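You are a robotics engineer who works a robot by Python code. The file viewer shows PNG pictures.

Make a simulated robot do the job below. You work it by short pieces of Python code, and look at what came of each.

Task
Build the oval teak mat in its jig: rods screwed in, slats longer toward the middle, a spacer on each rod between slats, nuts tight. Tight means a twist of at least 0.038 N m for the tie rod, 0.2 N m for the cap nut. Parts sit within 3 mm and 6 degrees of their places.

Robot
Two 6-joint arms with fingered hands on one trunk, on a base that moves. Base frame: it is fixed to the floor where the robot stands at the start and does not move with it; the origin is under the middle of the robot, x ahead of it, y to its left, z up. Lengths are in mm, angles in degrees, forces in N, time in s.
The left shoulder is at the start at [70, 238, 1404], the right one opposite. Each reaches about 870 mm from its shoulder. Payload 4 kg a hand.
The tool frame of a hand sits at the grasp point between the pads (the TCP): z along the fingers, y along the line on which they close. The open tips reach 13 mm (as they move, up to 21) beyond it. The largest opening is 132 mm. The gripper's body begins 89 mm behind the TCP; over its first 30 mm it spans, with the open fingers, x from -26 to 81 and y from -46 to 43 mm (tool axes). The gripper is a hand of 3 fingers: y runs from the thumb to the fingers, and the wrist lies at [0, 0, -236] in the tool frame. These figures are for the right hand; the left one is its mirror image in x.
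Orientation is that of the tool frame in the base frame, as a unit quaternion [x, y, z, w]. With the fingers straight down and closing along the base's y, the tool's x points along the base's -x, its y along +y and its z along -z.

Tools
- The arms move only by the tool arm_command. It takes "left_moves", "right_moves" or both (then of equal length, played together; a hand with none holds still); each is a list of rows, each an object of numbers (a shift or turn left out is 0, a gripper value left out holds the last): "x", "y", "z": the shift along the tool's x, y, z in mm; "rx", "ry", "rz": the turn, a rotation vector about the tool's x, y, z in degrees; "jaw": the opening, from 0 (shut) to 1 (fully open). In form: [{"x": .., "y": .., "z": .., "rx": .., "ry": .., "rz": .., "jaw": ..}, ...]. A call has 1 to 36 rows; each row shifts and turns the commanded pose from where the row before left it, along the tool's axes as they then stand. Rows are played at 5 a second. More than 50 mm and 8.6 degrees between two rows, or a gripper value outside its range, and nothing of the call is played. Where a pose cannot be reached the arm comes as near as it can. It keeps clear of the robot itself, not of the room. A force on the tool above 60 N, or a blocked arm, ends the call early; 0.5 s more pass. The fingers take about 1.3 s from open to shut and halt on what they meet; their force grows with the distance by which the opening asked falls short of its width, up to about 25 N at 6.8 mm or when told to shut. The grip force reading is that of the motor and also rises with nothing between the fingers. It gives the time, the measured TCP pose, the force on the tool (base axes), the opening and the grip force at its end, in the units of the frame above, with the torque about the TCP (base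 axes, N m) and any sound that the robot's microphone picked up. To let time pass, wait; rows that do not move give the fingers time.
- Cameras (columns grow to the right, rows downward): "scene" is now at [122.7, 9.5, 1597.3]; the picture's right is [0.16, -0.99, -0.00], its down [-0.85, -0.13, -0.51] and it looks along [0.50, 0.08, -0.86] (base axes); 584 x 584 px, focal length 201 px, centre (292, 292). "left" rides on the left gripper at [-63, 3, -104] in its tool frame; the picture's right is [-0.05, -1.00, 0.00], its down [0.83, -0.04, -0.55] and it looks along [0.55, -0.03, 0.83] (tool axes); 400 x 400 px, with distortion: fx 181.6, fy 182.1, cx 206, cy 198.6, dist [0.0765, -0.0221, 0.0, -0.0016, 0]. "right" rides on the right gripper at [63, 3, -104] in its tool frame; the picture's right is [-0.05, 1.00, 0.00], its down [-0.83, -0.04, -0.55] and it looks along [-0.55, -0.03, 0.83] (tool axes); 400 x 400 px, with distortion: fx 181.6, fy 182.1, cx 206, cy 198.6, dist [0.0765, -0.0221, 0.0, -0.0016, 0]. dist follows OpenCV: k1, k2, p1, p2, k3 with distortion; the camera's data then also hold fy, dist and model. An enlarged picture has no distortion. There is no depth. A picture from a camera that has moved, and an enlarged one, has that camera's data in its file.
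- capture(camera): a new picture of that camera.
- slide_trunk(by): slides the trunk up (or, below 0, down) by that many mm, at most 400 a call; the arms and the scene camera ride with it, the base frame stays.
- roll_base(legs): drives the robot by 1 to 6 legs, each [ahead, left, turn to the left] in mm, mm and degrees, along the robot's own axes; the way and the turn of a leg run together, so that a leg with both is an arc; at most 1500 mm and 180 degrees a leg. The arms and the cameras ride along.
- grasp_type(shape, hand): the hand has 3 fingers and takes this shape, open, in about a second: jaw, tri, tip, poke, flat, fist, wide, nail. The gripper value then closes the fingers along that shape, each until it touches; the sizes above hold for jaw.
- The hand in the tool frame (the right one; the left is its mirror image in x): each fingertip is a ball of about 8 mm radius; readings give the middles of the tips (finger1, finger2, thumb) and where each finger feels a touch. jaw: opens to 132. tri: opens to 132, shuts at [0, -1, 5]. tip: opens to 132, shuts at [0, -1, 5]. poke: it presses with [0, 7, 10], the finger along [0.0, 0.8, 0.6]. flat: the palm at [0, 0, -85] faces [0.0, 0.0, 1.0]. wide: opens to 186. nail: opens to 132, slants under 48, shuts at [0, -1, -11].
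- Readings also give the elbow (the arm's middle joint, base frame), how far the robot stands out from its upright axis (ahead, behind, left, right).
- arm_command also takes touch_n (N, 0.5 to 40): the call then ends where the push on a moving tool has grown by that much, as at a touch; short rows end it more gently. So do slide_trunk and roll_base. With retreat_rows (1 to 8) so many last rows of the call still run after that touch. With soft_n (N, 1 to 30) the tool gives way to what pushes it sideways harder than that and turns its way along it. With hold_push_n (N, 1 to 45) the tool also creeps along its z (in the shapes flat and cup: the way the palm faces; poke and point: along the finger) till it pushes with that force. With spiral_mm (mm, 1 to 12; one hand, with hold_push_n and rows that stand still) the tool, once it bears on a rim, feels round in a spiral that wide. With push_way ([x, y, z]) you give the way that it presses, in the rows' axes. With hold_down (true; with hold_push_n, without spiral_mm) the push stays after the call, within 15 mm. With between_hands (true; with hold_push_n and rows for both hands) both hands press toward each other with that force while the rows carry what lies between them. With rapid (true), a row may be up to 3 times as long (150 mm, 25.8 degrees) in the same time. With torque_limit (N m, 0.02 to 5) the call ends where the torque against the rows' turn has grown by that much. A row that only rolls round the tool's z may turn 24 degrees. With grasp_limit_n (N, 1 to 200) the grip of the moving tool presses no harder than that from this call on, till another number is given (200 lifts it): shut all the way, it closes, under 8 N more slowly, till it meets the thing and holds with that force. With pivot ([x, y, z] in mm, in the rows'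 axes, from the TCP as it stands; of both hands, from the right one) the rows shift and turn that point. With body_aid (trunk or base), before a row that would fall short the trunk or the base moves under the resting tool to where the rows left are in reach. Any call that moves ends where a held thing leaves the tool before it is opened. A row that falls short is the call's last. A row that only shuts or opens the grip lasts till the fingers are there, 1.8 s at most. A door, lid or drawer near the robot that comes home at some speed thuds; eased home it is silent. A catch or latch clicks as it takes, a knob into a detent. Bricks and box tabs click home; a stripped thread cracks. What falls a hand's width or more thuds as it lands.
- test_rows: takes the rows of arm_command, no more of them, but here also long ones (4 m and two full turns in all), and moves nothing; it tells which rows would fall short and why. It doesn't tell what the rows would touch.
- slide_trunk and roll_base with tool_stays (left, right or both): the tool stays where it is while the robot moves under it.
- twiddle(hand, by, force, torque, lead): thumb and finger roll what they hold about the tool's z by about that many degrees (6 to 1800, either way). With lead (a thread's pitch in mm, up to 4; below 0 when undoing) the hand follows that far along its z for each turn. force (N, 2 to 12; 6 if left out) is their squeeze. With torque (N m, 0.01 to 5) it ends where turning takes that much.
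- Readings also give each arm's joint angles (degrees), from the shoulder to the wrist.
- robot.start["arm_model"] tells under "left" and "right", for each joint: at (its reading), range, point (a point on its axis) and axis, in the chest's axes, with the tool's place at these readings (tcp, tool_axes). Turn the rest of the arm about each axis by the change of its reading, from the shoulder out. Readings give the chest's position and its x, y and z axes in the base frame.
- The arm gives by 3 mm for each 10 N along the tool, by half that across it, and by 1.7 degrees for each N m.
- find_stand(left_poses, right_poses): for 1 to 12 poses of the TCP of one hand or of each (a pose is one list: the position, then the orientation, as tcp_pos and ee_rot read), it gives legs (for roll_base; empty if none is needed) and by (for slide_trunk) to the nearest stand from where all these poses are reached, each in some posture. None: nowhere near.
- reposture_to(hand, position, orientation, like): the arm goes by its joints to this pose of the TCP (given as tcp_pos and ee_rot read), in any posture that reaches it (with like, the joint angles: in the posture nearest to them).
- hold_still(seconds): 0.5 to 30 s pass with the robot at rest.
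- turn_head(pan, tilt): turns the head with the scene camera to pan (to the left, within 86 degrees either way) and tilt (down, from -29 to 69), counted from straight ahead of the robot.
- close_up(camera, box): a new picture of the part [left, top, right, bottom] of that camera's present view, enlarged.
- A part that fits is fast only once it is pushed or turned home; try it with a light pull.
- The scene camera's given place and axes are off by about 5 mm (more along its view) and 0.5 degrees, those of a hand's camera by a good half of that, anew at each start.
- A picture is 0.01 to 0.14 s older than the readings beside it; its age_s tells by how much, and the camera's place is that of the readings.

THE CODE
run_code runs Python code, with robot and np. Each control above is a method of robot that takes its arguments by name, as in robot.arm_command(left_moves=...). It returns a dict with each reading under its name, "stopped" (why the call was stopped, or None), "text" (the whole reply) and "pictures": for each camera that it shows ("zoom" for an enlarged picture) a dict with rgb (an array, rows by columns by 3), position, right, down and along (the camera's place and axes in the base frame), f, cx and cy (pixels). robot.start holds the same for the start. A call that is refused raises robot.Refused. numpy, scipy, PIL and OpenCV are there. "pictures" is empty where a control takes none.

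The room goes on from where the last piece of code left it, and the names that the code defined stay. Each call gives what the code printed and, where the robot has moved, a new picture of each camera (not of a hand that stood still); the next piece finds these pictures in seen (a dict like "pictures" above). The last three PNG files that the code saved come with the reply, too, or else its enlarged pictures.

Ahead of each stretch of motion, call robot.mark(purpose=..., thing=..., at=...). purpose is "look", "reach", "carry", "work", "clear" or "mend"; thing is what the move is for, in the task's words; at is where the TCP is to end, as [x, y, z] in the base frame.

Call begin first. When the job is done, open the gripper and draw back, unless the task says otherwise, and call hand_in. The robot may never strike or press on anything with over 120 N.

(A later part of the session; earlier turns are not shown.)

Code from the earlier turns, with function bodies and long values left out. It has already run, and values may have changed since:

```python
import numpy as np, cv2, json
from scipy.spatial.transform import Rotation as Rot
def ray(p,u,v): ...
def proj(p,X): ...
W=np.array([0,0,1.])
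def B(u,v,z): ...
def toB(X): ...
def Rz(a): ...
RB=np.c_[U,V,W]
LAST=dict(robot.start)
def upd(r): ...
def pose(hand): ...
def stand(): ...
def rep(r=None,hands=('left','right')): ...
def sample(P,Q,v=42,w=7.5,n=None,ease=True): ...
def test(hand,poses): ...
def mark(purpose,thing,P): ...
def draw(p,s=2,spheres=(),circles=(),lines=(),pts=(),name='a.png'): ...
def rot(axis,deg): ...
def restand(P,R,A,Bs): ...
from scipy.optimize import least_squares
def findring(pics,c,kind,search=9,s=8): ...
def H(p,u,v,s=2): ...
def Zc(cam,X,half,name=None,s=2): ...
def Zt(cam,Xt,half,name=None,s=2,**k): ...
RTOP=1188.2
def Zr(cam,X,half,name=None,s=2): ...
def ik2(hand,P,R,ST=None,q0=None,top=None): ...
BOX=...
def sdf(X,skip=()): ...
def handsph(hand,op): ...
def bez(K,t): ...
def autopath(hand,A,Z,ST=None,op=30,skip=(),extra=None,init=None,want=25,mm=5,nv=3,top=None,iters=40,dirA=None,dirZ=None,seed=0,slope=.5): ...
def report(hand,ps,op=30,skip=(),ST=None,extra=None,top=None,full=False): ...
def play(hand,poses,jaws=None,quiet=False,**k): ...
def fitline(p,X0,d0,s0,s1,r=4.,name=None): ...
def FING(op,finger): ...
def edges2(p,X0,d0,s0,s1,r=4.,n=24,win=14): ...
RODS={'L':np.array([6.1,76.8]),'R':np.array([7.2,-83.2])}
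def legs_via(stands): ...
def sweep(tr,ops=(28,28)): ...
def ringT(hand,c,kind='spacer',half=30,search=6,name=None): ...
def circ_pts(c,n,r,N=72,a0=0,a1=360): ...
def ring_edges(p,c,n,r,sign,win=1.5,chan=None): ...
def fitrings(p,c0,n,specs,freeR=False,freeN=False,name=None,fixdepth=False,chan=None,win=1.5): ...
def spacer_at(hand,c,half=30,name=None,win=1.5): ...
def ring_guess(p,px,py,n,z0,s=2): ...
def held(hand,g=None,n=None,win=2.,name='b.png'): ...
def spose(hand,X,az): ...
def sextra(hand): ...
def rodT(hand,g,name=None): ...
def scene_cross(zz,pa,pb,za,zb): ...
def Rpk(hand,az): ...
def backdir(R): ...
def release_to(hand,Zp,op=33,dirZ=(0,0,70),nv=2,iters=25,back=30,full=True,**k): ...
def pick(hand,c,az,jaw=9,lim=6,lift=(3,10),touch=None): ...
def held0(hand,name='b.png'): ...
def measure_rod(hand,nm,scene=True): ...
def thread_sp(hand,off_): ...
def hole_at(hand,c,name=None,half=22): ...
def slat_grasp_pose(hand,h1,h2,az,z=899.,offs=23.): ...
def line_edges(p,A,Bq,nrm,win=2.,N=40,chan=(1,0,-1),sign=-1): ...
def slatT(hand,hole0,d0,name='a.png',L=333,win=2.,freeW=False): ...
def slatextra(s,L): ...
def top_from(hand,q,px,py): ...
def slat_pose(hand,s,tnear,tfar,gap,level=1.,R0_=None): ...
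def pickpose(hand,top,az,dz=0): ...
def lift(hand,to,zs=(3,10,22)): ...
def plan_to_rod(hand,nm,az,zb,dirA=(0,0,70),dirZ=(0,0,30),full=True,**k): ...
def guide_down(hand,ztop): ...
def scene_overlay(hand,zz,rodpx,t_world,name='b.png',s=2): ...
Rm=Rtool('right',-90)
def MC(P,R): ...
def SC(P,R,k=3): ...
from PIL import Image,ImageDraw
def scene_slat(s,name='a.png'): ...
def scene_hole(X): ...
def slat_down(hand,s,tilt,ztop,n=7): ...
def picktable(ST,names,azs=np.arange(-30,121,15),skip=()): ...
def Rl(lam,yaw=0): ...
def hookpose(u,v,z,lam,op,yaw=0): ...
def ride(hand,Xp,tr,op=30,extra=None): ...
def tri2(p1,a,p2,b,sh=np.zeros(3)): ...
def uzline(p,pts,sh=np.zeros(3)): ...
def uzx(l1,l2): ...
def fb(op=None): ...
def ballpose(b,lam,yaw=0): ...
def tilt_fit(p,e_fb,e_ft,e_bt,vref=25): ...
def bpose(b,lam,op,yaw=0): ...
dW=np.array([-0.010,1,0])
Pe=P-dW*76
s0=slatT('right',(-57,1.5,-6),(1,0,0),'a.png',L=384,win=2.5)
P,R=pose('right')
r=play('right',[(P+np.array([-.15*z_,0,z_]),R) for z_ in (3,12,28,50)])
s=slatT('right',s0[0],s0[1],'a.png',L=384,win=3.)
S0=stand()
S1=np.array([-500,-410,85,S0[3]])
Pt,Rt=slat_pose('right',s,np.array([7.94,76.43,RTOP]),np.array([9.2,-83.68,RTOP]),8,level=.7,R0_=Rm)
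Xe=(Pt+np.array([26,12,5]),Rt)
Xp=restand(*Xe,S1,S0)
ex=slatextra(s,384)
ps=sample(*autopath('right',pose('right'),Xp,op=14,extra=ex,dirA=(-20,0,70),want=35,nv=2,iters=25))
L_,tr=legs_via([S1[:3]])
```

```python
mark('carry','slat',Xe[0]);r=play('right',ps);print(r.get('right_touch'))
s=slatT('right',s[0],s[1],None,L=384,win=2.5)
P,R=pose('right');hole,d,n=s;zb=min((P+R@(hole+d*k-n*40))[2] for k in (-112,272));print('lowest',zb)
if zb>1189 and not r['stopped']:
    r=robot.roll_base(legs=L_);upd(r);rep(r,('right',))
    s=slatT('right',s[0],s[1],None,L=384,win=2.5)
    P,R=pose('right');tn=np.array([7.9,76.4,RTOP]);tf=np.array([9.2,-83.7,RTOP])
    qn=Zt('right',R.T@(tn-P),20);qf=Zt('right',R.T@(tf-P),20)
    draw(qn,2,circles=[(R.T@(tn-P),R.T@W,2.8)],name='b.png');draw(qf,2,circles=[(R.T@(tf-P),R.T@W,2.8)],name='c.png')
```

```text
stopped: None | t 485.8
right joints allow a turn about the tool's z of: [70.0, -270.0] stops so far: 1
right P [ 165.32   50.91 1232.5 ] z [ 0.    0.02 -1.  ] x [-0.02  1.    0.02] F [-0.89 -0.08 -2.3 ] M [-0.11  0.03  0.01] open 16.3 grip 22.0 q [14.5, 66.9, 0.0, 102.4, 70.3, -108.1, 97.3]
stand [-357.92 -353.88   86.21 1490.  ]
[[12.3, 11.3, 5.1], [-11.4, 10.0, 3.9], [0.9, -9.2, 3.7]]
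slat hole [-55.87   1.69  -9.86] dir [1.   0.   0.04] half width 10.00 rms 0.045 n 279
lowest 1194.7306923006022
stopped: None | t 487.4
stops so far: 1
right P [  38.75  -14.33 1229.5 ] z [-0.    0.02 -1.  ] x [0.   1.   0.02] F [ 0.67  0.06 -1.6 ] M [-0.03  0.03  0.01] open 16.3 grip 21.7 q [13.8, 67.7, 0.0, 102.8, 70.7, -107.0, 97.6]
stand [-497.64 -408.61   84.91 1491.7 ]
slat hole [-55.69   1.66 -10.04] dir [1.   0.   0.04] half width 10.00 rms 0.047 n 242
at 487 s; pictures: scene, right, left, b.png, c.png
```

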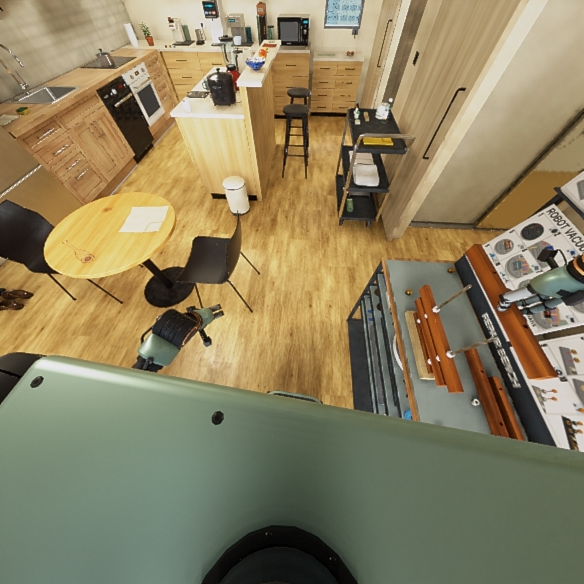

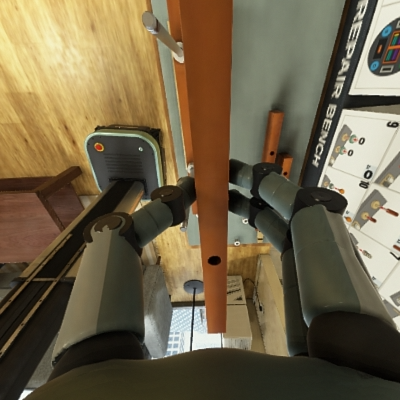

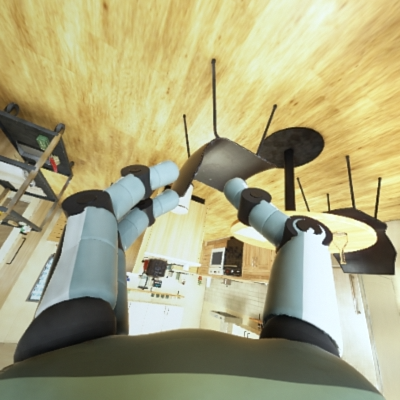

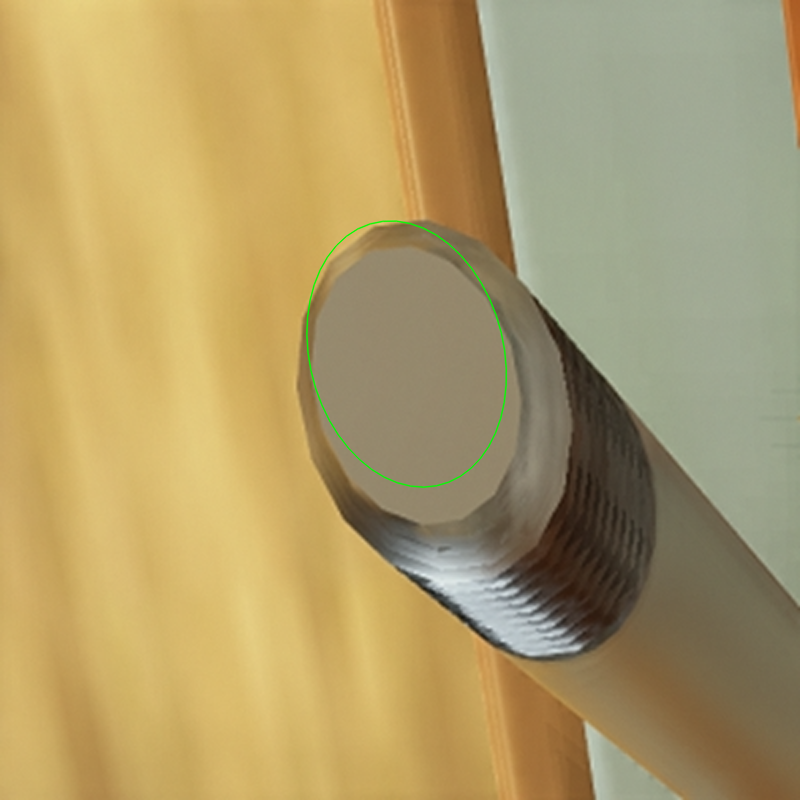

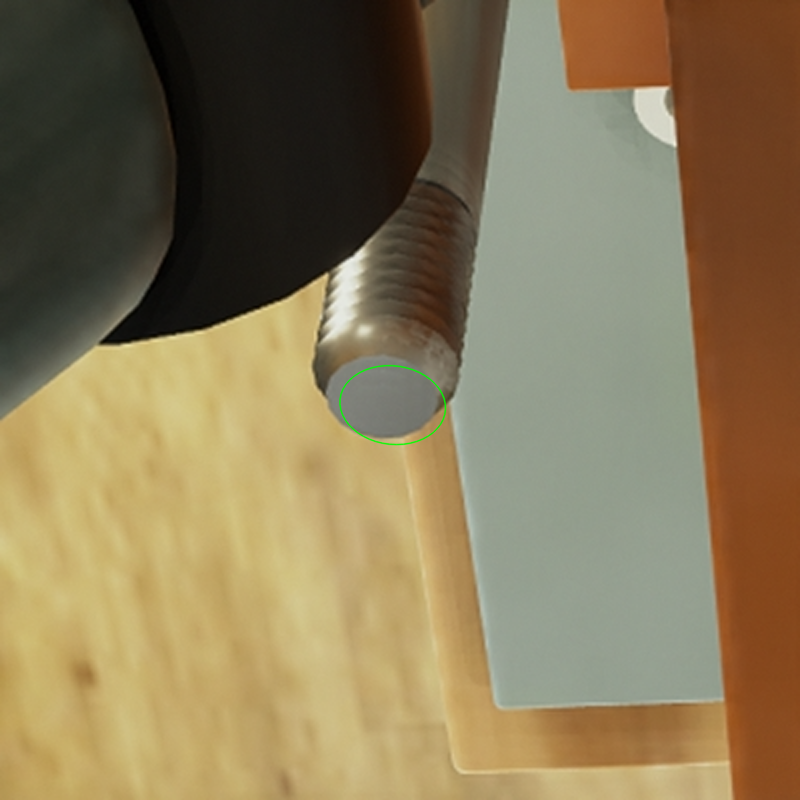

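```python
def tops(qn,pn,qf,pf):
    P,R=pose('right');rs=[]
    for q,p_ in ((qn,pn),(qf,pf)):
        o,d=ray(*H(q,*p_));rs.append((P+R@o,R@d))
    f=lambda z:[o+d*(z-o[2])/d[2] for o,d in rs]
    a,b=f(RTOP);D_=np.linalg.norm(a-b);z=rs[0][0][2]+(RTOP-rs[0][0][2])*160/D_;print('dist %.2f z by scale %.2f'%(D_,z));return f(z)
tn1,tf1=tops(qn,(417,385),qf,(382,397));print(tn1,tf1)
def roll_fit(X,dv=18,name=None):
    """X: top centre of a slat lying along v; scene camera; returns shift in u and roll (top toward the robot +)"""
    z=Zc('scene',X-W*15,17);x=np.zeros(2);V=np.array([0,1.,0])
    def pts(x):
        c,s_=np.cos(x[1]),np.sin(x[1]);return [X+np.array([x[0]+a*c-b*s_,0,a*s_+b*c]) for a,b in ((-10,-40),(-10,0),(10,0))]
    x[0]=-3
    for w_ in (3,1.5,.7):
        E_=[[ray(z,*e) for e in line_edges(z,B(*(p_-V*dv)),B(*(p_+V*dv)),RB@np.array([1.,0,1])/2**.5*sg,w_)] for p_,sg in zip(pts(x),(-1,-1,1))]
        def res(x):
            out=[]
            for p_,es in zip(pts(x),E_):
                for o,d in es: o=toB(o);d=RB.T@d;n=np.cross(d,V);out.append((p_-o)@n/np.linalg.norm(n))
            return out
        x=least_squares(res,x,loss='cauchy',f_scale=.2).x
    if name: draw(z,2,lines=[(B(*(p_-V*dv)),B(*(p_+V*dv))) for p_ in pts(x)],name=name)
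    return x[0].round(2),np.degrees(x[1]).round(2),np.median(np.abs(res(x))).round(2)
P,R=pose('right');hole,d,n=s
z=Zc('scene',P+R@(hole+d*200)-W*15,22,'a.png',2)
```

```text
dist 158.89 z by scale 1187.18
[   7.85   75.96 1187.18] [   8.5   -84.04 1187.18]
at 487 s; pictures: a.png
```

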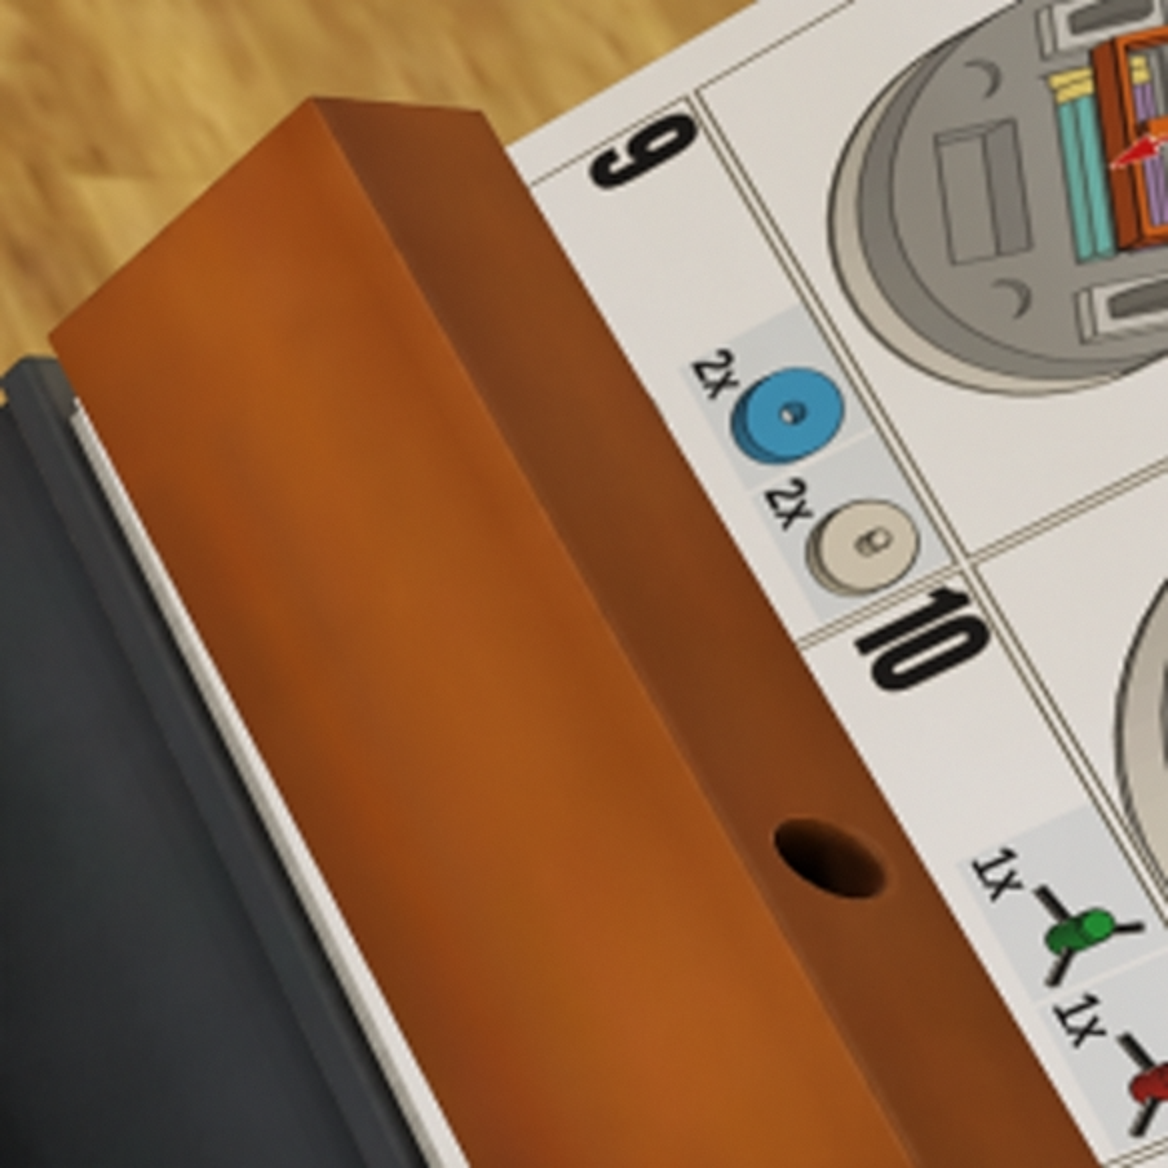

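```python
Xe_=P+R@(hole+d*272);dW=R@d;print(Xe_)
cs=[]
for px in ((48,337),(314,97),(483,111)):
    o,dd=ray(*H(z,*px));o=toB(o);dd=RB.T@dd;cs.append(o+dd*((Xe_+np.array([0,3.5,0])-o)@dW)/(dd@dW))
cs=np.array(cs);print(cs,cs[1]-cs[0],cs[2]-cs[1],R@n)
```

```text
[  40.9   201.72 1231.54]
[[  27.85  204.21 1191.47]
 [  29.57  205.23 1231.14]
 [  48.79  205.17 1230.53]] [ 1.72  1.02 39.67] [19.23 -0.06 -0.62] [0.   0.03 1.  ]
at 487 s; pictures: none, as the robot has not moved
```

```python
ROLL=0.032
def rolled(s):
    hole,d,n=s;y=np.cross(n,d);y*=np.sign(y[1]);n2=n+y*ROLL;return hole,d,n2/np.linalg.norm(n2)
def slat_target(s,tn1,tf1,gap=7,level=.8):
    P,R=pose('right');sr=rolled(s);nW=R@sr[2];R0=rot((0,-1,0),np.degrees(np.arcsin(nW[0])))@R
    Pt,Rt=slat_pose('right',sr,tn1.copy(),tf1.copy(),gap,level=level,R0_=R0);Pt[2]+=tn1[2]-RTOP
    hole,d,n=sr
    for k in (0,160): print(Pt+Rt@(hole+d*k-n*40),Pt+Rt@(hole+d*k))
    print(Pt,Rt[:,2],ik2('right',Pt,Rt)[:2]);return Pt,Rt
def mixR(R,Rt,t): return (Rot.from_rotvec(Rot.from_matrix(Rt@R.T).as_rotvec()*t)*Rot.from_matrix(R)).as_matrix()
zs=[Zc('scene',(*RODS[k],1186),12) for k in 'LR']
Image.fromarray(np.hstack([z_['rgb'] for z_ in zs])).save('a.png')
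Pt,Rt=slat_target(s,tn1,tf1)
P,R=pose('right');ps=[(P+(Pt-P)*np.array([.6,.6,.3]),mixR(R,Rt,.6)),(Pt,Rt)];test('right',ps)
```

```text
[   8.5   -84.03 1195.01] [   8.5   -83.83 1235.01]
[   7.85   75.96 1194.18] [   7.84   76.17 1234.18]
[   6.82  -27.81 1227.06] [ 0.03  0.04 -1.  ] (array([   8.48,   70.43,    0.  ,  110.32,   72.05, -102.99,  103.79]), np.float64(4.786551254178754))
every row is in reach
right fingertips at the last pose, as now bent (base frame): [[474.0, -29.0, 1226.0], [483.0, -51.0, 1225.0], [449.0, -51.0, 1226.0]]
at 487 s; pictures: scene, a.png
```

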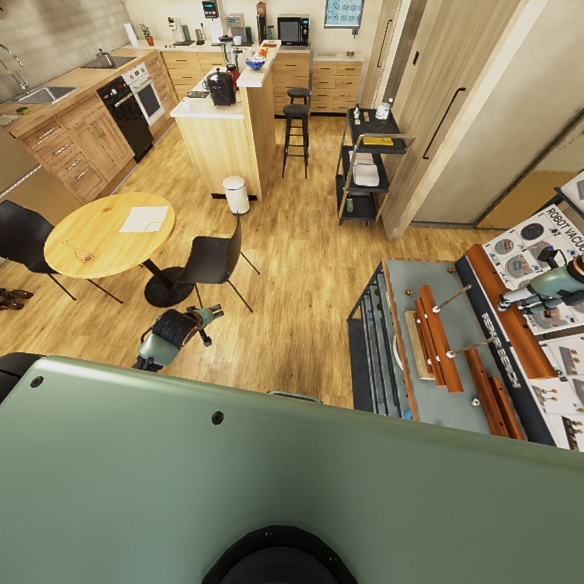

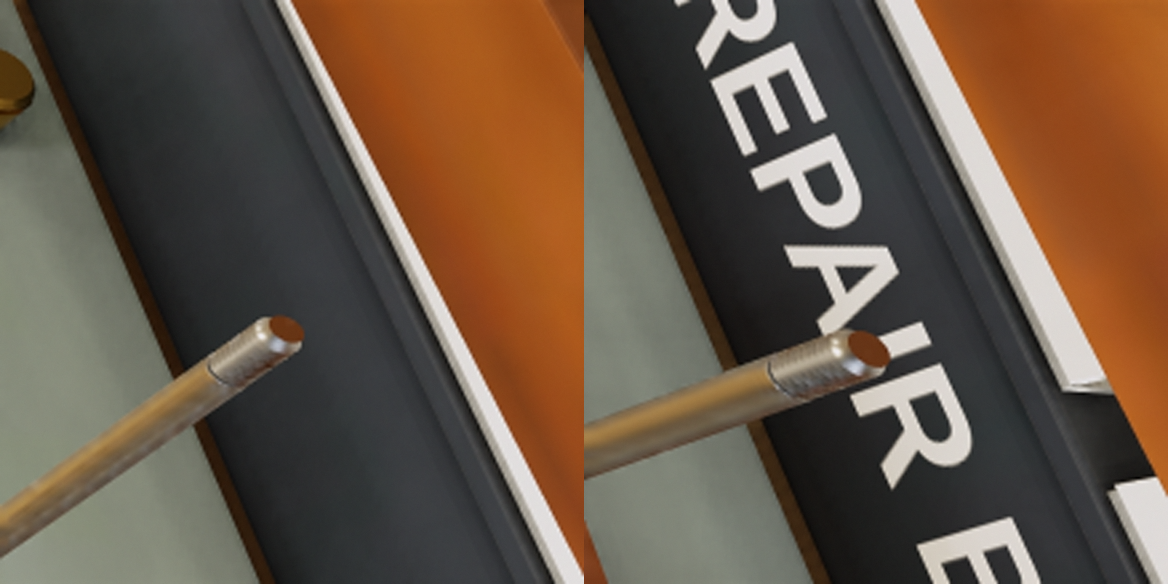

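```python
def sray(z,px,py,zz):
    o,dd=ray(z,px,py);o=toB(o);dd=RB.T@dd;return o+dd*(zz-o[2])/dd[2]
rs=[sray(zs[0],286,329,tn1[2]),sray(zs[1],869-584,350,tn1[2])];print(rs)
mark('carry','slat',Pt);r=play('right',ps)
s=slatT('right',s[0],s[1],None,L=384,win=2.)
P,R=pose('right');hole,d,n=rolled(s)
for k,r_ in zip((160,0),rs):
    X=Pt+Rt@(hole+d*k);c=scene_hole(X)[0];print(X,P+R@(hole+d*k),c,'hole bottom - rod',(c-R@n*40-r_).round(2))
```

```text
[array([   4.38,   79.59, 1187.18]), array([   5.1 ,  -80.8 , 1187.18])]
stopped: None | t 488.8
right joints allow a turn about the tool's z of: [60.0, -270.0] stops so far: 1
right P [   0.95  -30.62 1230.4 ] z [ 0.03  0.04 -1.  ] x [-0.01  1.    0.04] F [-0.28 -0.97 -1.9 ] M [-0.07 -0.01  0.01] open 16.3 grip 22.0 q [6.1, 75.0, 0.0, 111.9, 75.8, -99.4, 105.8]
stand [-503.4  -409.55   85.21 1491.1 ]
slat hole [-56.25   1.73 -10.32] dir [ 1.   -0.    0.05] half width 10.00 rms 0.043 n 297
[   7.83   75.58 1233.39] [   1.49   72.76 1236.9 ] [   7.35   74.81 1233.39] hole bottom - rod [ 2.93 -5.19  6.21]
[   8.57  -84.4  1235.27] [   2.97  -87.22 1238.51] [   7.79  -83.43 1235.27] hole bottom - rod [ 2.65 -3.03  8.09]
at 489 s; pictures: scene, right, left, 1379_zoom.png, 1381_zoom.png, 1383_zoom.png
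```

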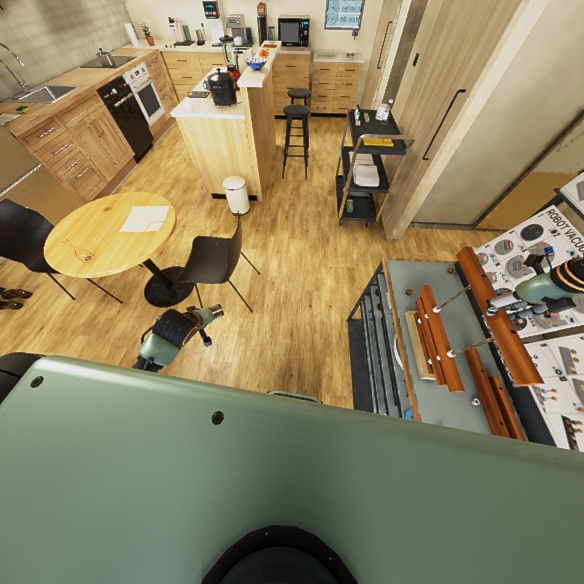

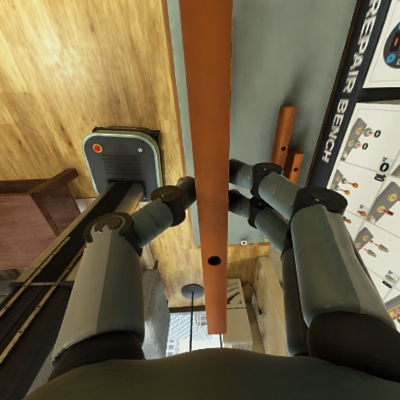

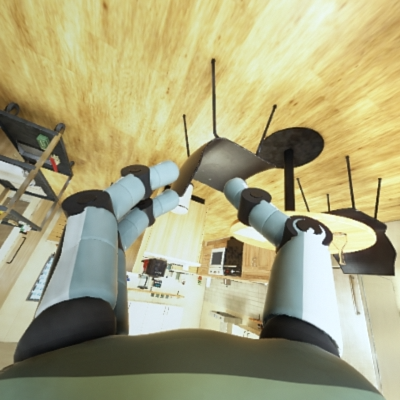

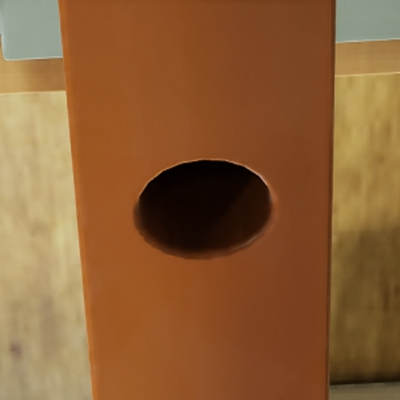

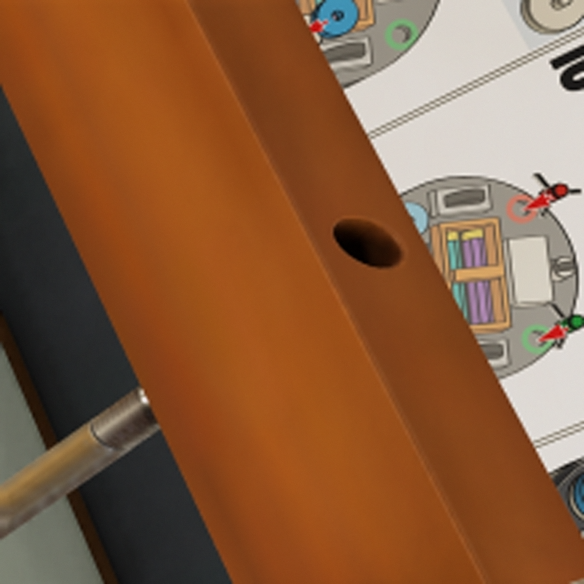

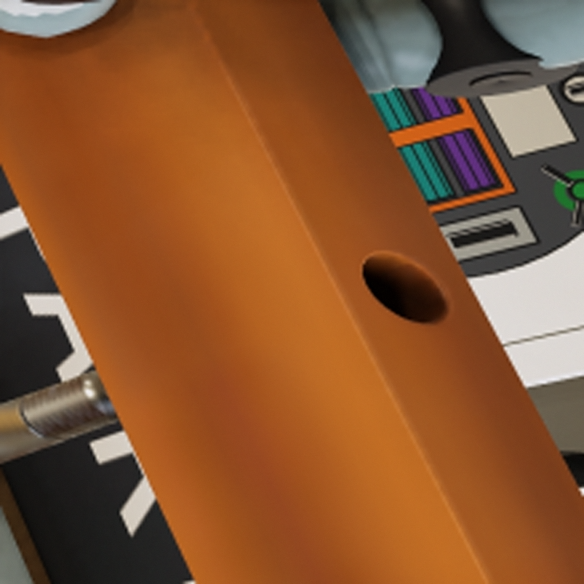

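```python
P,R=pose('right');hole,d,n=rolled(s)
ze=[Zc('scene',P+R@(hole+d*k-n*15),17) for k in (272,-112)]
Image.fromarray(np.hstack([z_['rgb'] for z_ in ze])).resize((1752,876),Image.BICUBIC).save('a.png')
zr=[Zc('scene',(*RODS[k],1180),10) for k in 'LR']
Image.fromarray(np.hstack([z_['rgb'] for z_ in zr])).resize((1752,876),Image.BICUBIC).save('b.png')
print(toB(zs[0]['position']),toB(zr[0]['position']),toB(ze[0]['position']))
p=Zr('right',(60,-30,1000),150,'c.png',2)
```

```text
[-490.87 -280.57 1684.11] [-497.98 -284.1  1684.43] [-497.98 -284.1  1684.43]
at 489 s; pictures: a.png, b.png, c.png
```

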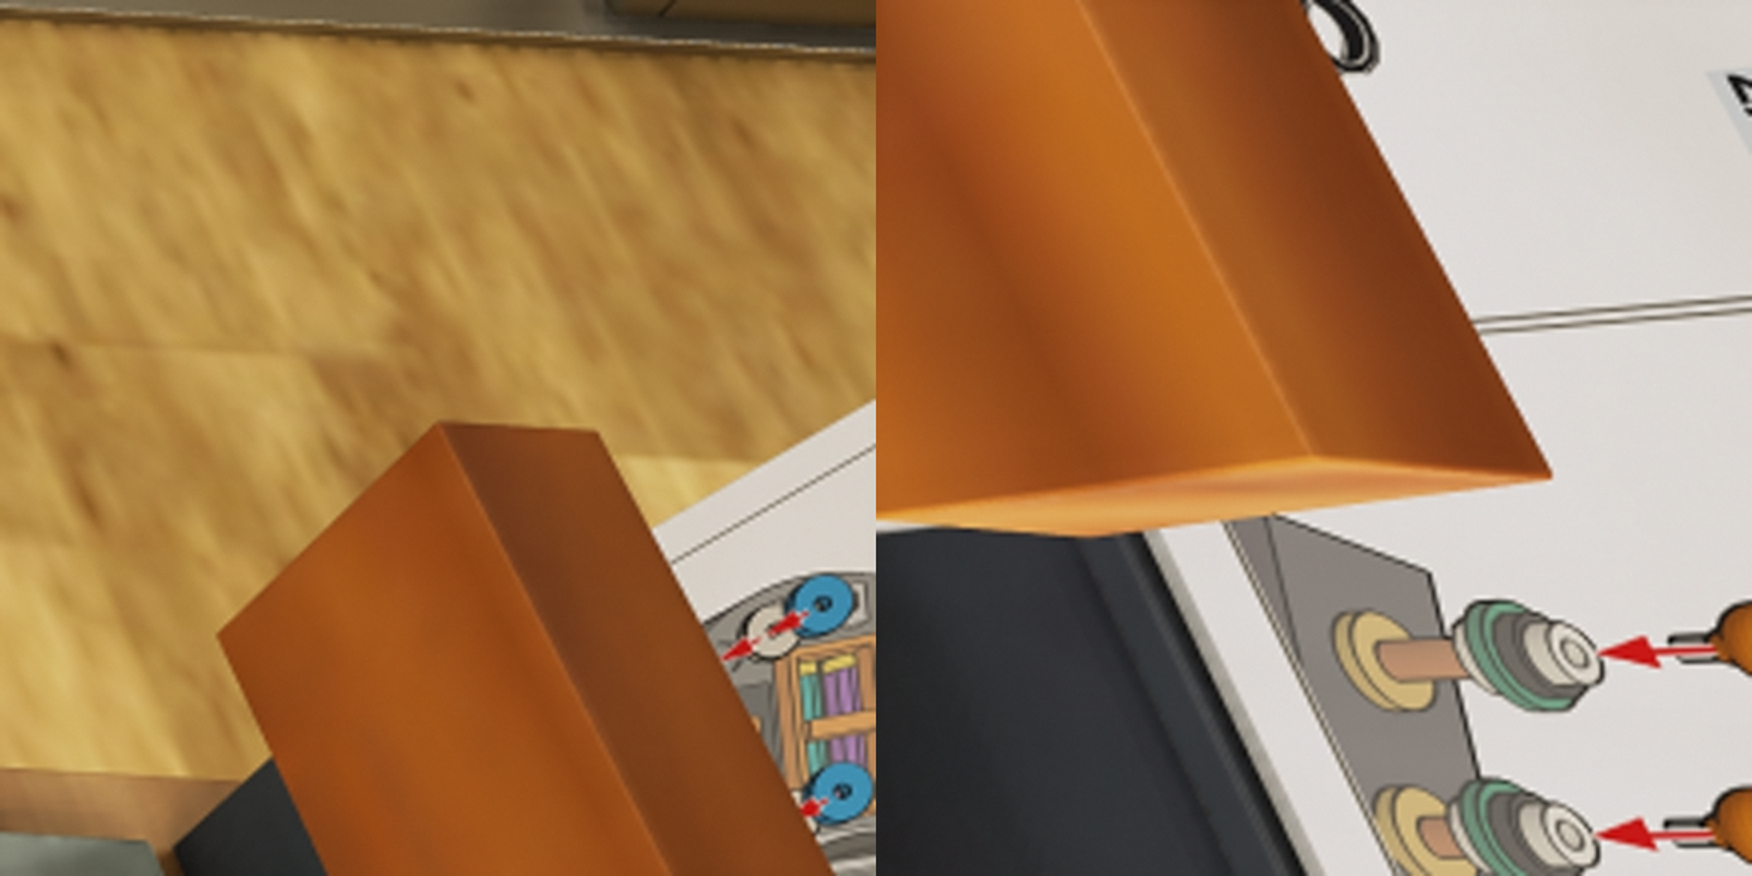

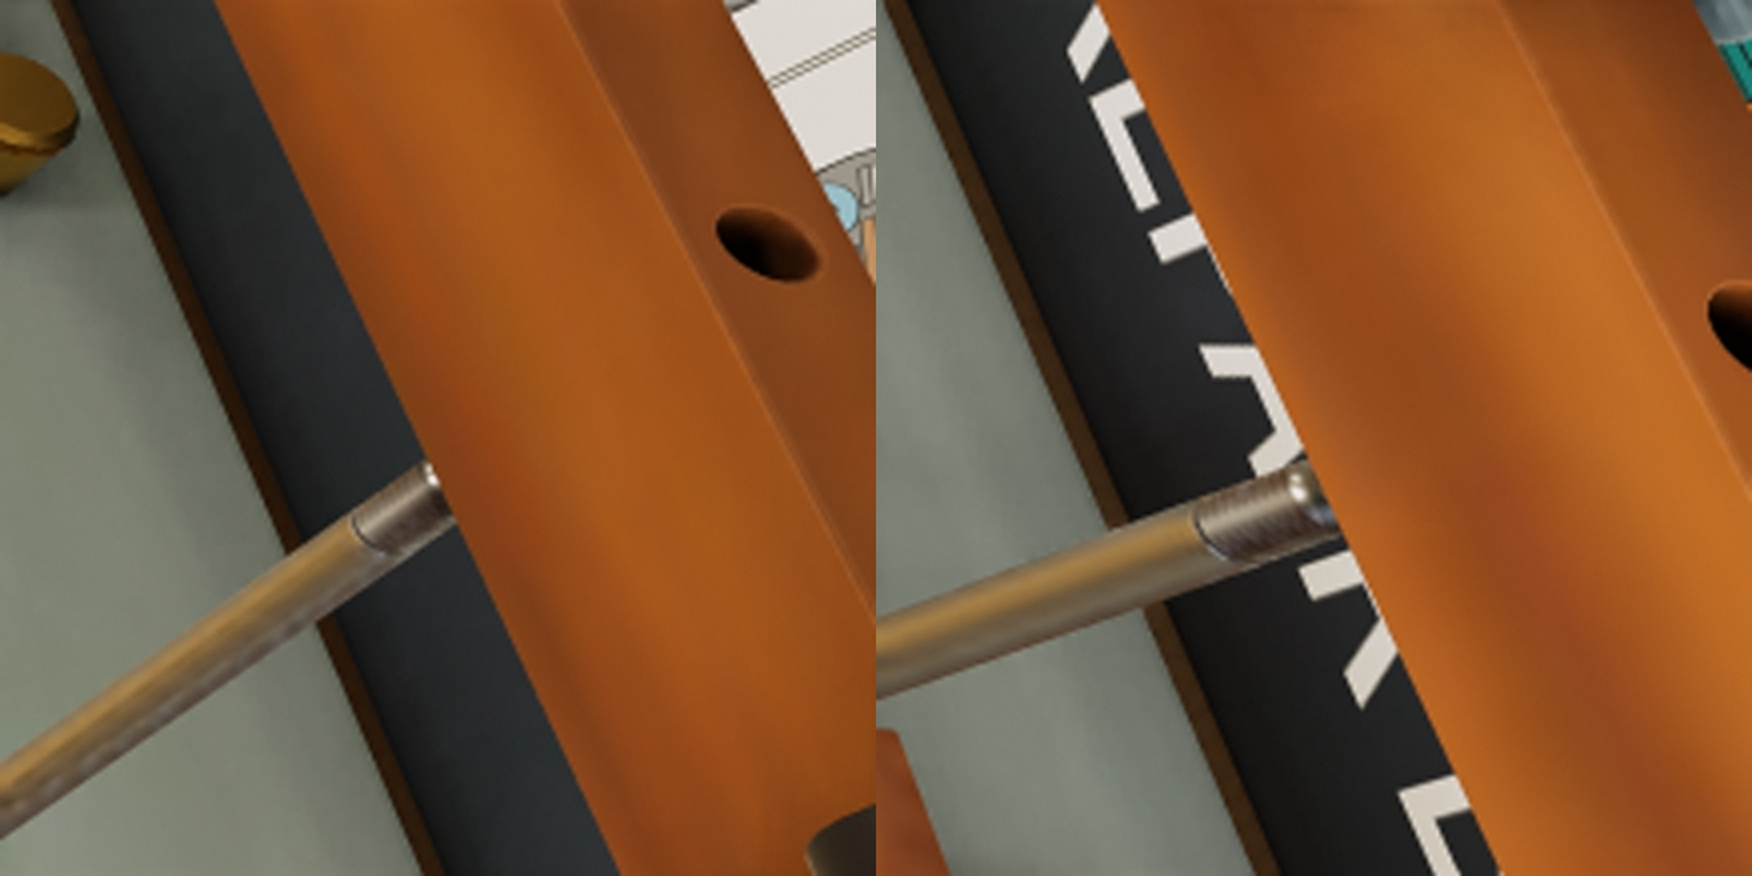

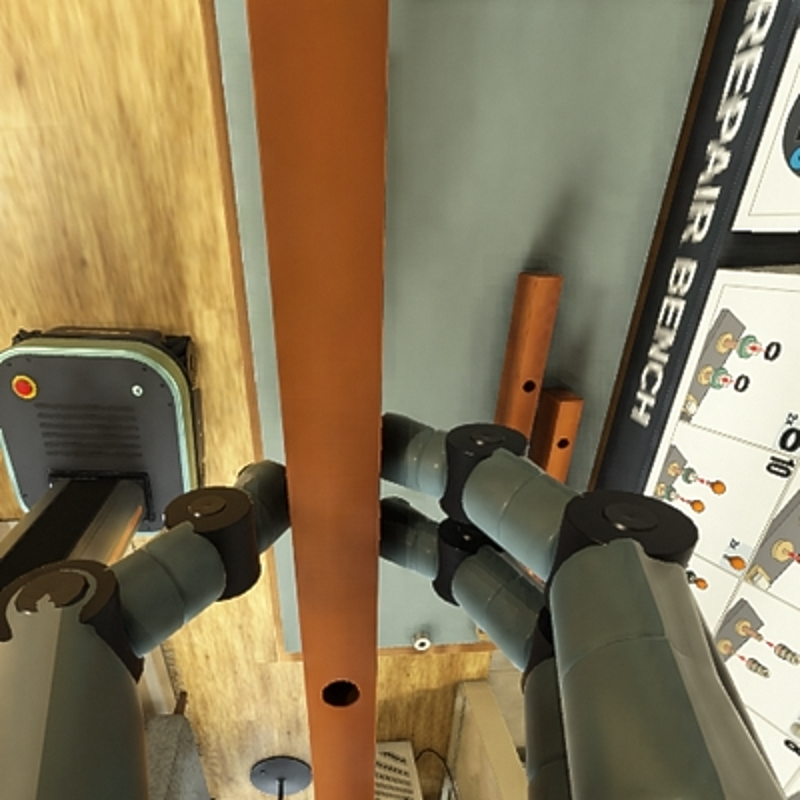

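```python
from scipy.optimize import brentq
for z_,top_,ring_ in ((zs[0],(286,329),(216.5,376)),(zs[1],(285,350),(193.5,381.5))):
    t=sray(z_,*top_,RTOP);f=lambda h:np.linalg.norm(sray(z_,*ring_,RTOP-h)[:2]-t[:2]);hs_=np.arange(8,18,.1);print('thread length',hs_[np.argmin([f(h) for h in hs_])],min(f(h) for h in hs_))
u15=lambda a:((a[0]+.5)/1.5-.5,(a[1]+.5)/1.5-.5)
rn=[sray(zr[0],*u15((372,535.5)),RTOP-14),sray(zr[1],*u15((337,535.5)),RTOP-14)];print('rods',rn)
obs=[(ze[0],u15((216,635)),(272,-10,-40)),(ze[0],u15((441,421)),(272,-10,0)),(ze[0],u15((599,432)),(272,10,0)),(ze[1],u15((1312-876,457)),(-112,-10,0)),(ze[1],u15((1553-876,477)),(-112,10,0))]
hs2=[]
for k in (160,0):
    X=P+R@(hole+d*k);c,_,z_=scene_hole(X);hs2.append(c);obs.append((z_,proj(z_,B(*c)),(k,0,0)));print('hole',X,c)
def sres(x):
    Rs=Rot.from_rotvec(x[3:]).as_matrix();o=[]
    for z_,px,(a,b,c) in obs: o+=list(proj(z_,B(*(x[:3]+Rs@np.array([b,a,c]))))-np.array(px))
    return o
f=least_squares(sres,[3,-87,1238,0,0,0]);print(f.x[:3],np.degrees(f.x[3:]),np.round(f.fun,1))
Rs=Rot.from_rotvec(f.x[3:]).as_matrix()
for k,r_ in zip((160,0),rn): print(f.x[:3]+Rs@np.array([0,k,-40.]),r_,P+R@(hole+d*k-n*40))
```

```text
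thread length 16.699999999999967 0.3197137566331429
thread length 16.999999999999968 0.2175092223789281
rods [array([   1.32,   77.92, 1174.2 ]), array([   1.56,  -81.78, 1174.2 ])]
hole [   1.49   72.76 1236.9 ] [  -0.26   75.49 1236.9 ]
hole [   2.97  -87.22 1238.51] [   0.66  -82.69 1238.51]
[  12.35  -77.82 1228.08] [0.24 0.43 1.37] [ 1.3 -1.3 -0.2  2.   0.8 -0.1  2.1  2.2 -1.6 -1.2 -1.8 -0.6 -0.3 -1.1]
[   8.23   82.3  1188.77] [   1.32   77.92 1174.2 ] [   1.45   72.36 1196.9 ]
[  12.05  -77.65 1188.08] [   1.56  -81.78 1174.2 ] [   2.93  -87.62 1198.51]
at 489 s; pictures: 1396_zoom.png, 1398_zoom.png
```

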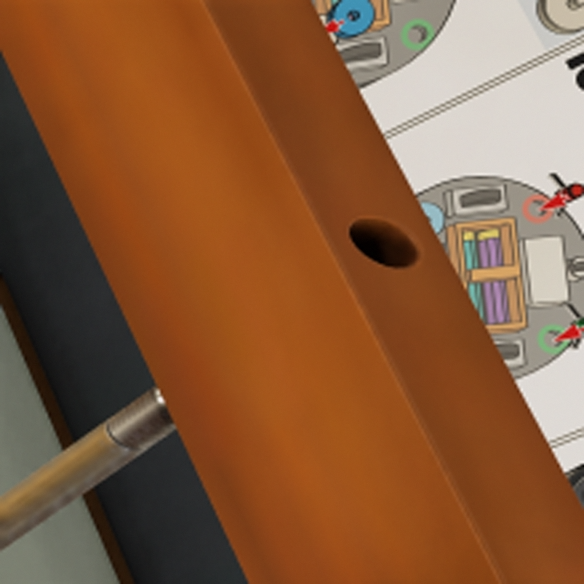

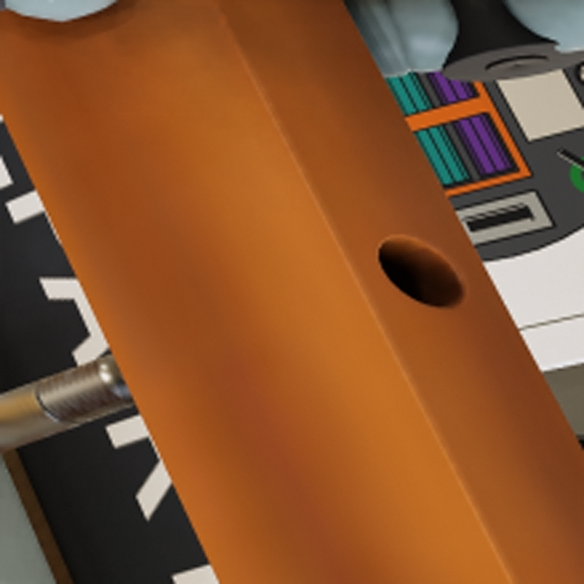

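```python
def sres2(x,zf,useL=True):
    Rs=Rot.from_rotvec(x[2:5]).as_matrix();X0=np.r_[x[:2],zf-56*Rs[2,1]];o=[]
    for z_,px,(a,b,c) in obs:
        if a>200: a+=x[5]
        if a<-50: a-=x[5]
        o+=list(proj(z_,B(*(X0+Rs@np.array([b*(1+x[6]),a,c*(1+x[6])]))))-np.array(px))
    return o
for zf in (1238,1235,1232):
    f=least_squares(sres2,[1,-83,0,0,0,0,0],args=(zf,));print(zf,f.x[:2],np.degrees(f.x[2:5]),f.x[5:],np.round(f.fun,1))
print(R@d,np.degrees(np.arcsin((R@d)[2])),LAST['right_joint angles'])
for k in range(2): slatT('right',s[0],s[1],None,L=384,win=1.5)
print(s[1]*100)
```

```text
1238 [  0.71 -82.75] [-0.54  1.16  0.44] [-2.39 -0.01] [ 0.3  1.   1.3  1.6  2.5  1.8  1.1  1.5 -0.6  1.2 -5.2 -8.9  0.6  0.4]
1235 [  4.35 -81.24] [-0.28  0.9   0.74] [-1.68 -0.  ] [ 0.1  0.6  0.8  1.6  2.3  1.   1.1  1.7 -0.7  0.4 -4.  -6.4  0.5  0.1]
1232 [  7.99 -79.71] [-0.02  0.65  1.05] [-0.97  0.  ] [-0.1  0.3  0.3  1.6  2.1  0.3  1.   1.9 -0.7 -0.4 -2.8 -3.9  0.3 -0.3]
[-0.01  1.   -0.01] -0.5759342582631596 [6.1, 75.0, 0.0, 111.9, 75.8, -99.4, 105.8]
slat hole [-56.13   1.73 -10.4 ] dir [ 1.   -0.    0.05] half width 10.00 rms 0.042 n 297
slat hole [-56.13   1.73 -10.39] dir [ 1.   -0.    0.05] half width 10.00 rms 0.043 n 297
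[99.87 -0.01  5.01]
at 489 s; pictures: 1414_zoom.png, 1416_zoom.png, 1418_zoom.png
```

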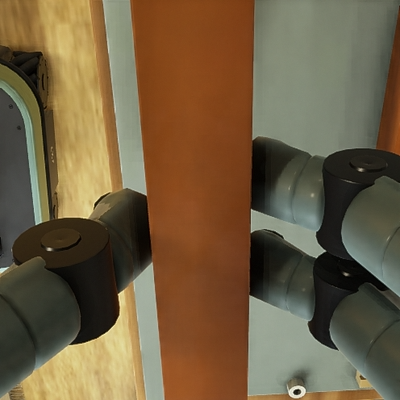

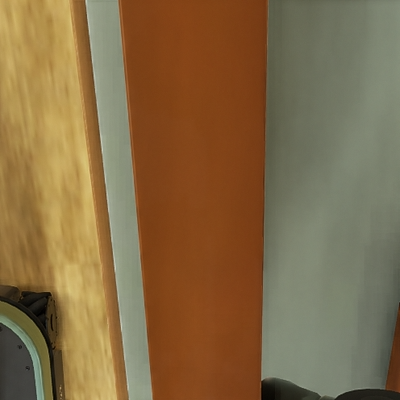

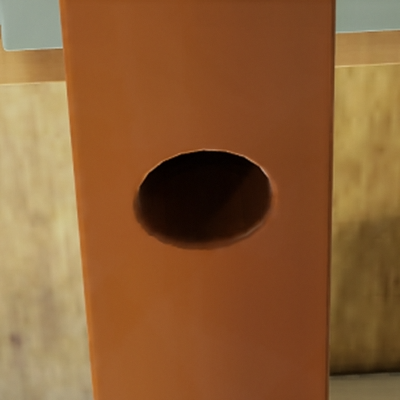

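```python
def scene_hole(X,name=None):
    z=Zc('scene',X,9);r_=findring([z],np.array(X,float),'hole',7);c=r_[0]
    for w_ in (1.2,.8):
        f=fitrings(z,B(*c),W,[(5.3,1)],freeR=True,win=w_,chan=(1,0,0));c=toB(f[0])
    if name: draw(z,1,circles=[(B(*c),W,float(f[1][0]))],name=name)
    return c,f[1],z
for k,nm in ((160,'a.png'),(0,'b.png')):
    X=P+R@(hole+d*k);c,rr,z_=scene_hole(X,nm);print(X,c,rr,c-X,z_['raw'].get('age_s'))
for z_,px,(a,b,c) in obs[:5]:
    X=P+R@(hole+d*a+n*c)+np.array([b,0,0]);print(X,sray(z_,*px,X[2])-X)
```

```text
[   1.49   72.76 1236.9 ] [  -0.82   77.7  1236.9 ] [5.12] [-2.31  4.94  0.  ] 0.032
[   2.97  -87.22 1238.51] [   0.53  -82.44 1238.51] [5.11] [-2.44  4.78  0.  ] 0.032
[  -9.59  184.35 1195.78] [-1.65  3.09  0.  ]
[  -9.55  184.75 1235.78] [-1.37  2.86  0.  ]
[  10.45  184.75 1235.78] [-2.2  2.6  0. ]
[  -5.99 -199.21 1239.64] [-2.28  6.97  0.  ]
[  14.01 -199.21 1239.64] [-2.73  7.03  0.  ]
at 489 s; pictures: a.png, b.png
```

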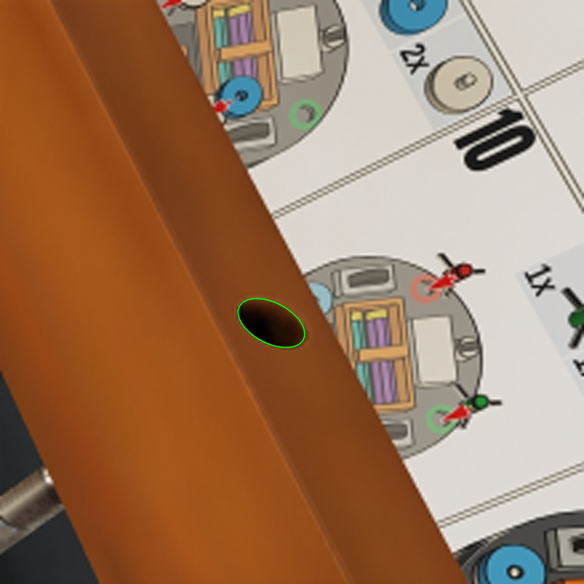

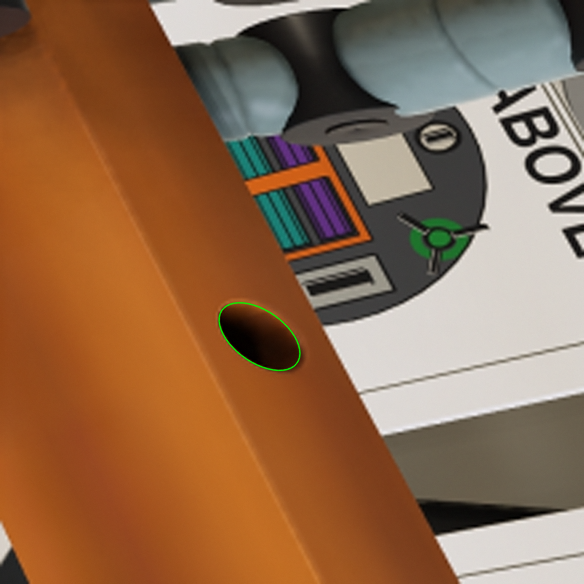

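```python
P,R=pose('right');mid_=hole+d*80;Xm=P+R@mid_+np.array([5.6,2.9,-2.5]);Rn=Rz(-.29)@R;Pn=Xm-Rn@mid_
mark('carry','slat',Pn);r=play('right',[(P+(Pn-P)*.6,mixR(R,Rn,.6)),(Pn,Rn)])
P,R=pose('right')
for k,r_ in zip((160,0),((4.2,80.0),(4.4,-80.6))):
    X=Pn+Rn@(hole+d*k);c,rr,z_=scene_hole(X);print(X,P+R@(hole+d*k),c,rr,c[:2]-r_)
print(toB(z_['position']))
```

```text
stopped: None | t 490.2
right joints allow a turn about the tool's z of: [60.0, -270.0] stops so far: 1
right P [   6.53  -27.14 1227.4 ] z [ 0.04  0.04 -1.  ] x [-0.    1.    0.04] F [ 1.1  -0.22 -2.2 ] M [-0.08 -0.01  0.  ] open 16.3 grip 22.1 q [7.7, 72.5, 0.0, 110.6, 73.3, -101.7, 104.8]
stand [-503.4  -409.55   85.21 1491.1 ]
[   7.49   75.67 1234.4 ] [   7.79   76.26 1233.64] [   5.88   81.37 1234.4 ] [5.15] [1.68 1.37]
[   8.17  -84.32 1236.01] [   8.08  -83.73 1235.67] [   6.45  -78.62 1236.01] [5.16] [2.05 1.98]
[-498.09 -283.84 1684.43]
at 490 s; pictures: scene, right, 1425_zoom.png, 1427_zoom.png
```

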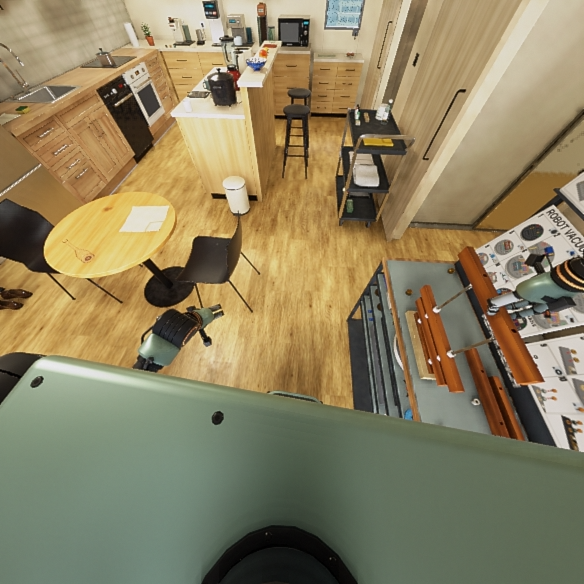

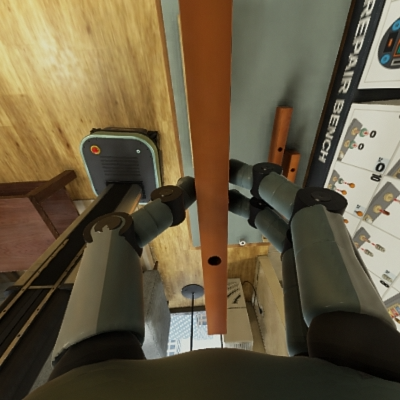

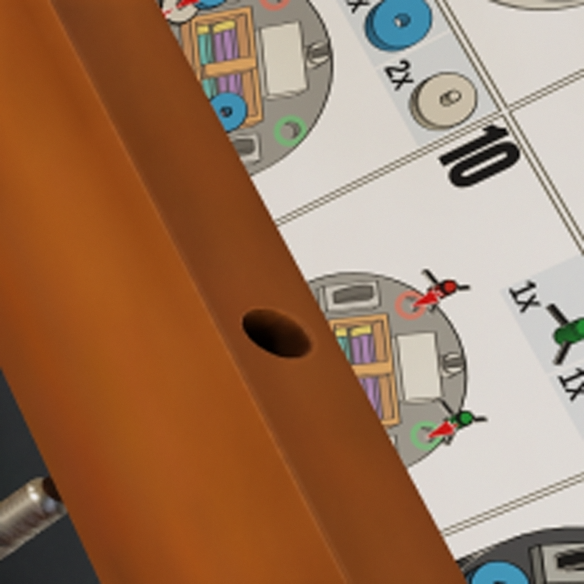

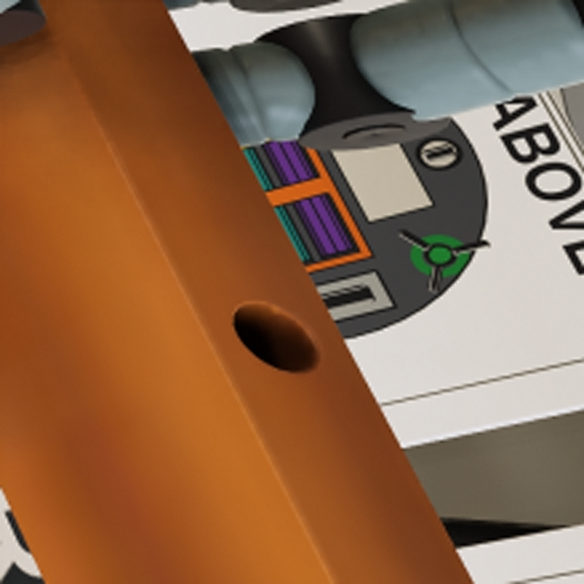

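```python
P,R=pose('right');mark('work','slat',P-W*55);dd=np.array([-.3,-.5,0])
r=play('right',[(P+dd-W*z_,R) for z_ in (3,6,9,12,16,21,28,36,45,55)],touch_n=2.2);print(r.get('right_touch'))
s=slatT('right',s[0],s[1],'b.png',L=384,win=2.5)
P,R=pose('right');hole,d,n=rolled(s)
for k in (0,160): print(P+R@(hole+d*k-n*40),P+R@(hole+d*k))
z=Zc('scene',(7,-3,1190),60,'a.png',1)
```

```text
stopped: None | t 493.2
right joints allow a turn about the tool's z of: [70.0, -270.0] stops so far: 1
right P [   7.05  -27.45 1172.9 ] z [ 0.04  0.04 -1.  ] x [-0.    1.    0.04] F [-0.71  0.39 -1.6 ] M [-0.05 -0.    0.  ] open 16.2 grip 22.0 q [2.6, 67.0, 0.0, 109.0, 66.2, -98.0, 102.5]
stand [-503.4  -409.55   85.21 1491.2 ]
[[11.5, 10.2, 5.3], [-11.8, 10.0, 4.2], [-0.1, -10.0, 4.4]]
slat hole [-55.73   1.78 -10.76] dir [ 1.   -0.    0.06] half width 10.00 rms 0.050 n 286
[   8.86  -84.37 1141.64] [   8.64  -83.54 1181.63]
[   8.06   75.59 1138.3 ] [   7.84   76.42 1178.29]
at 493 s; pictures: scene, right, b.png, a.png
```

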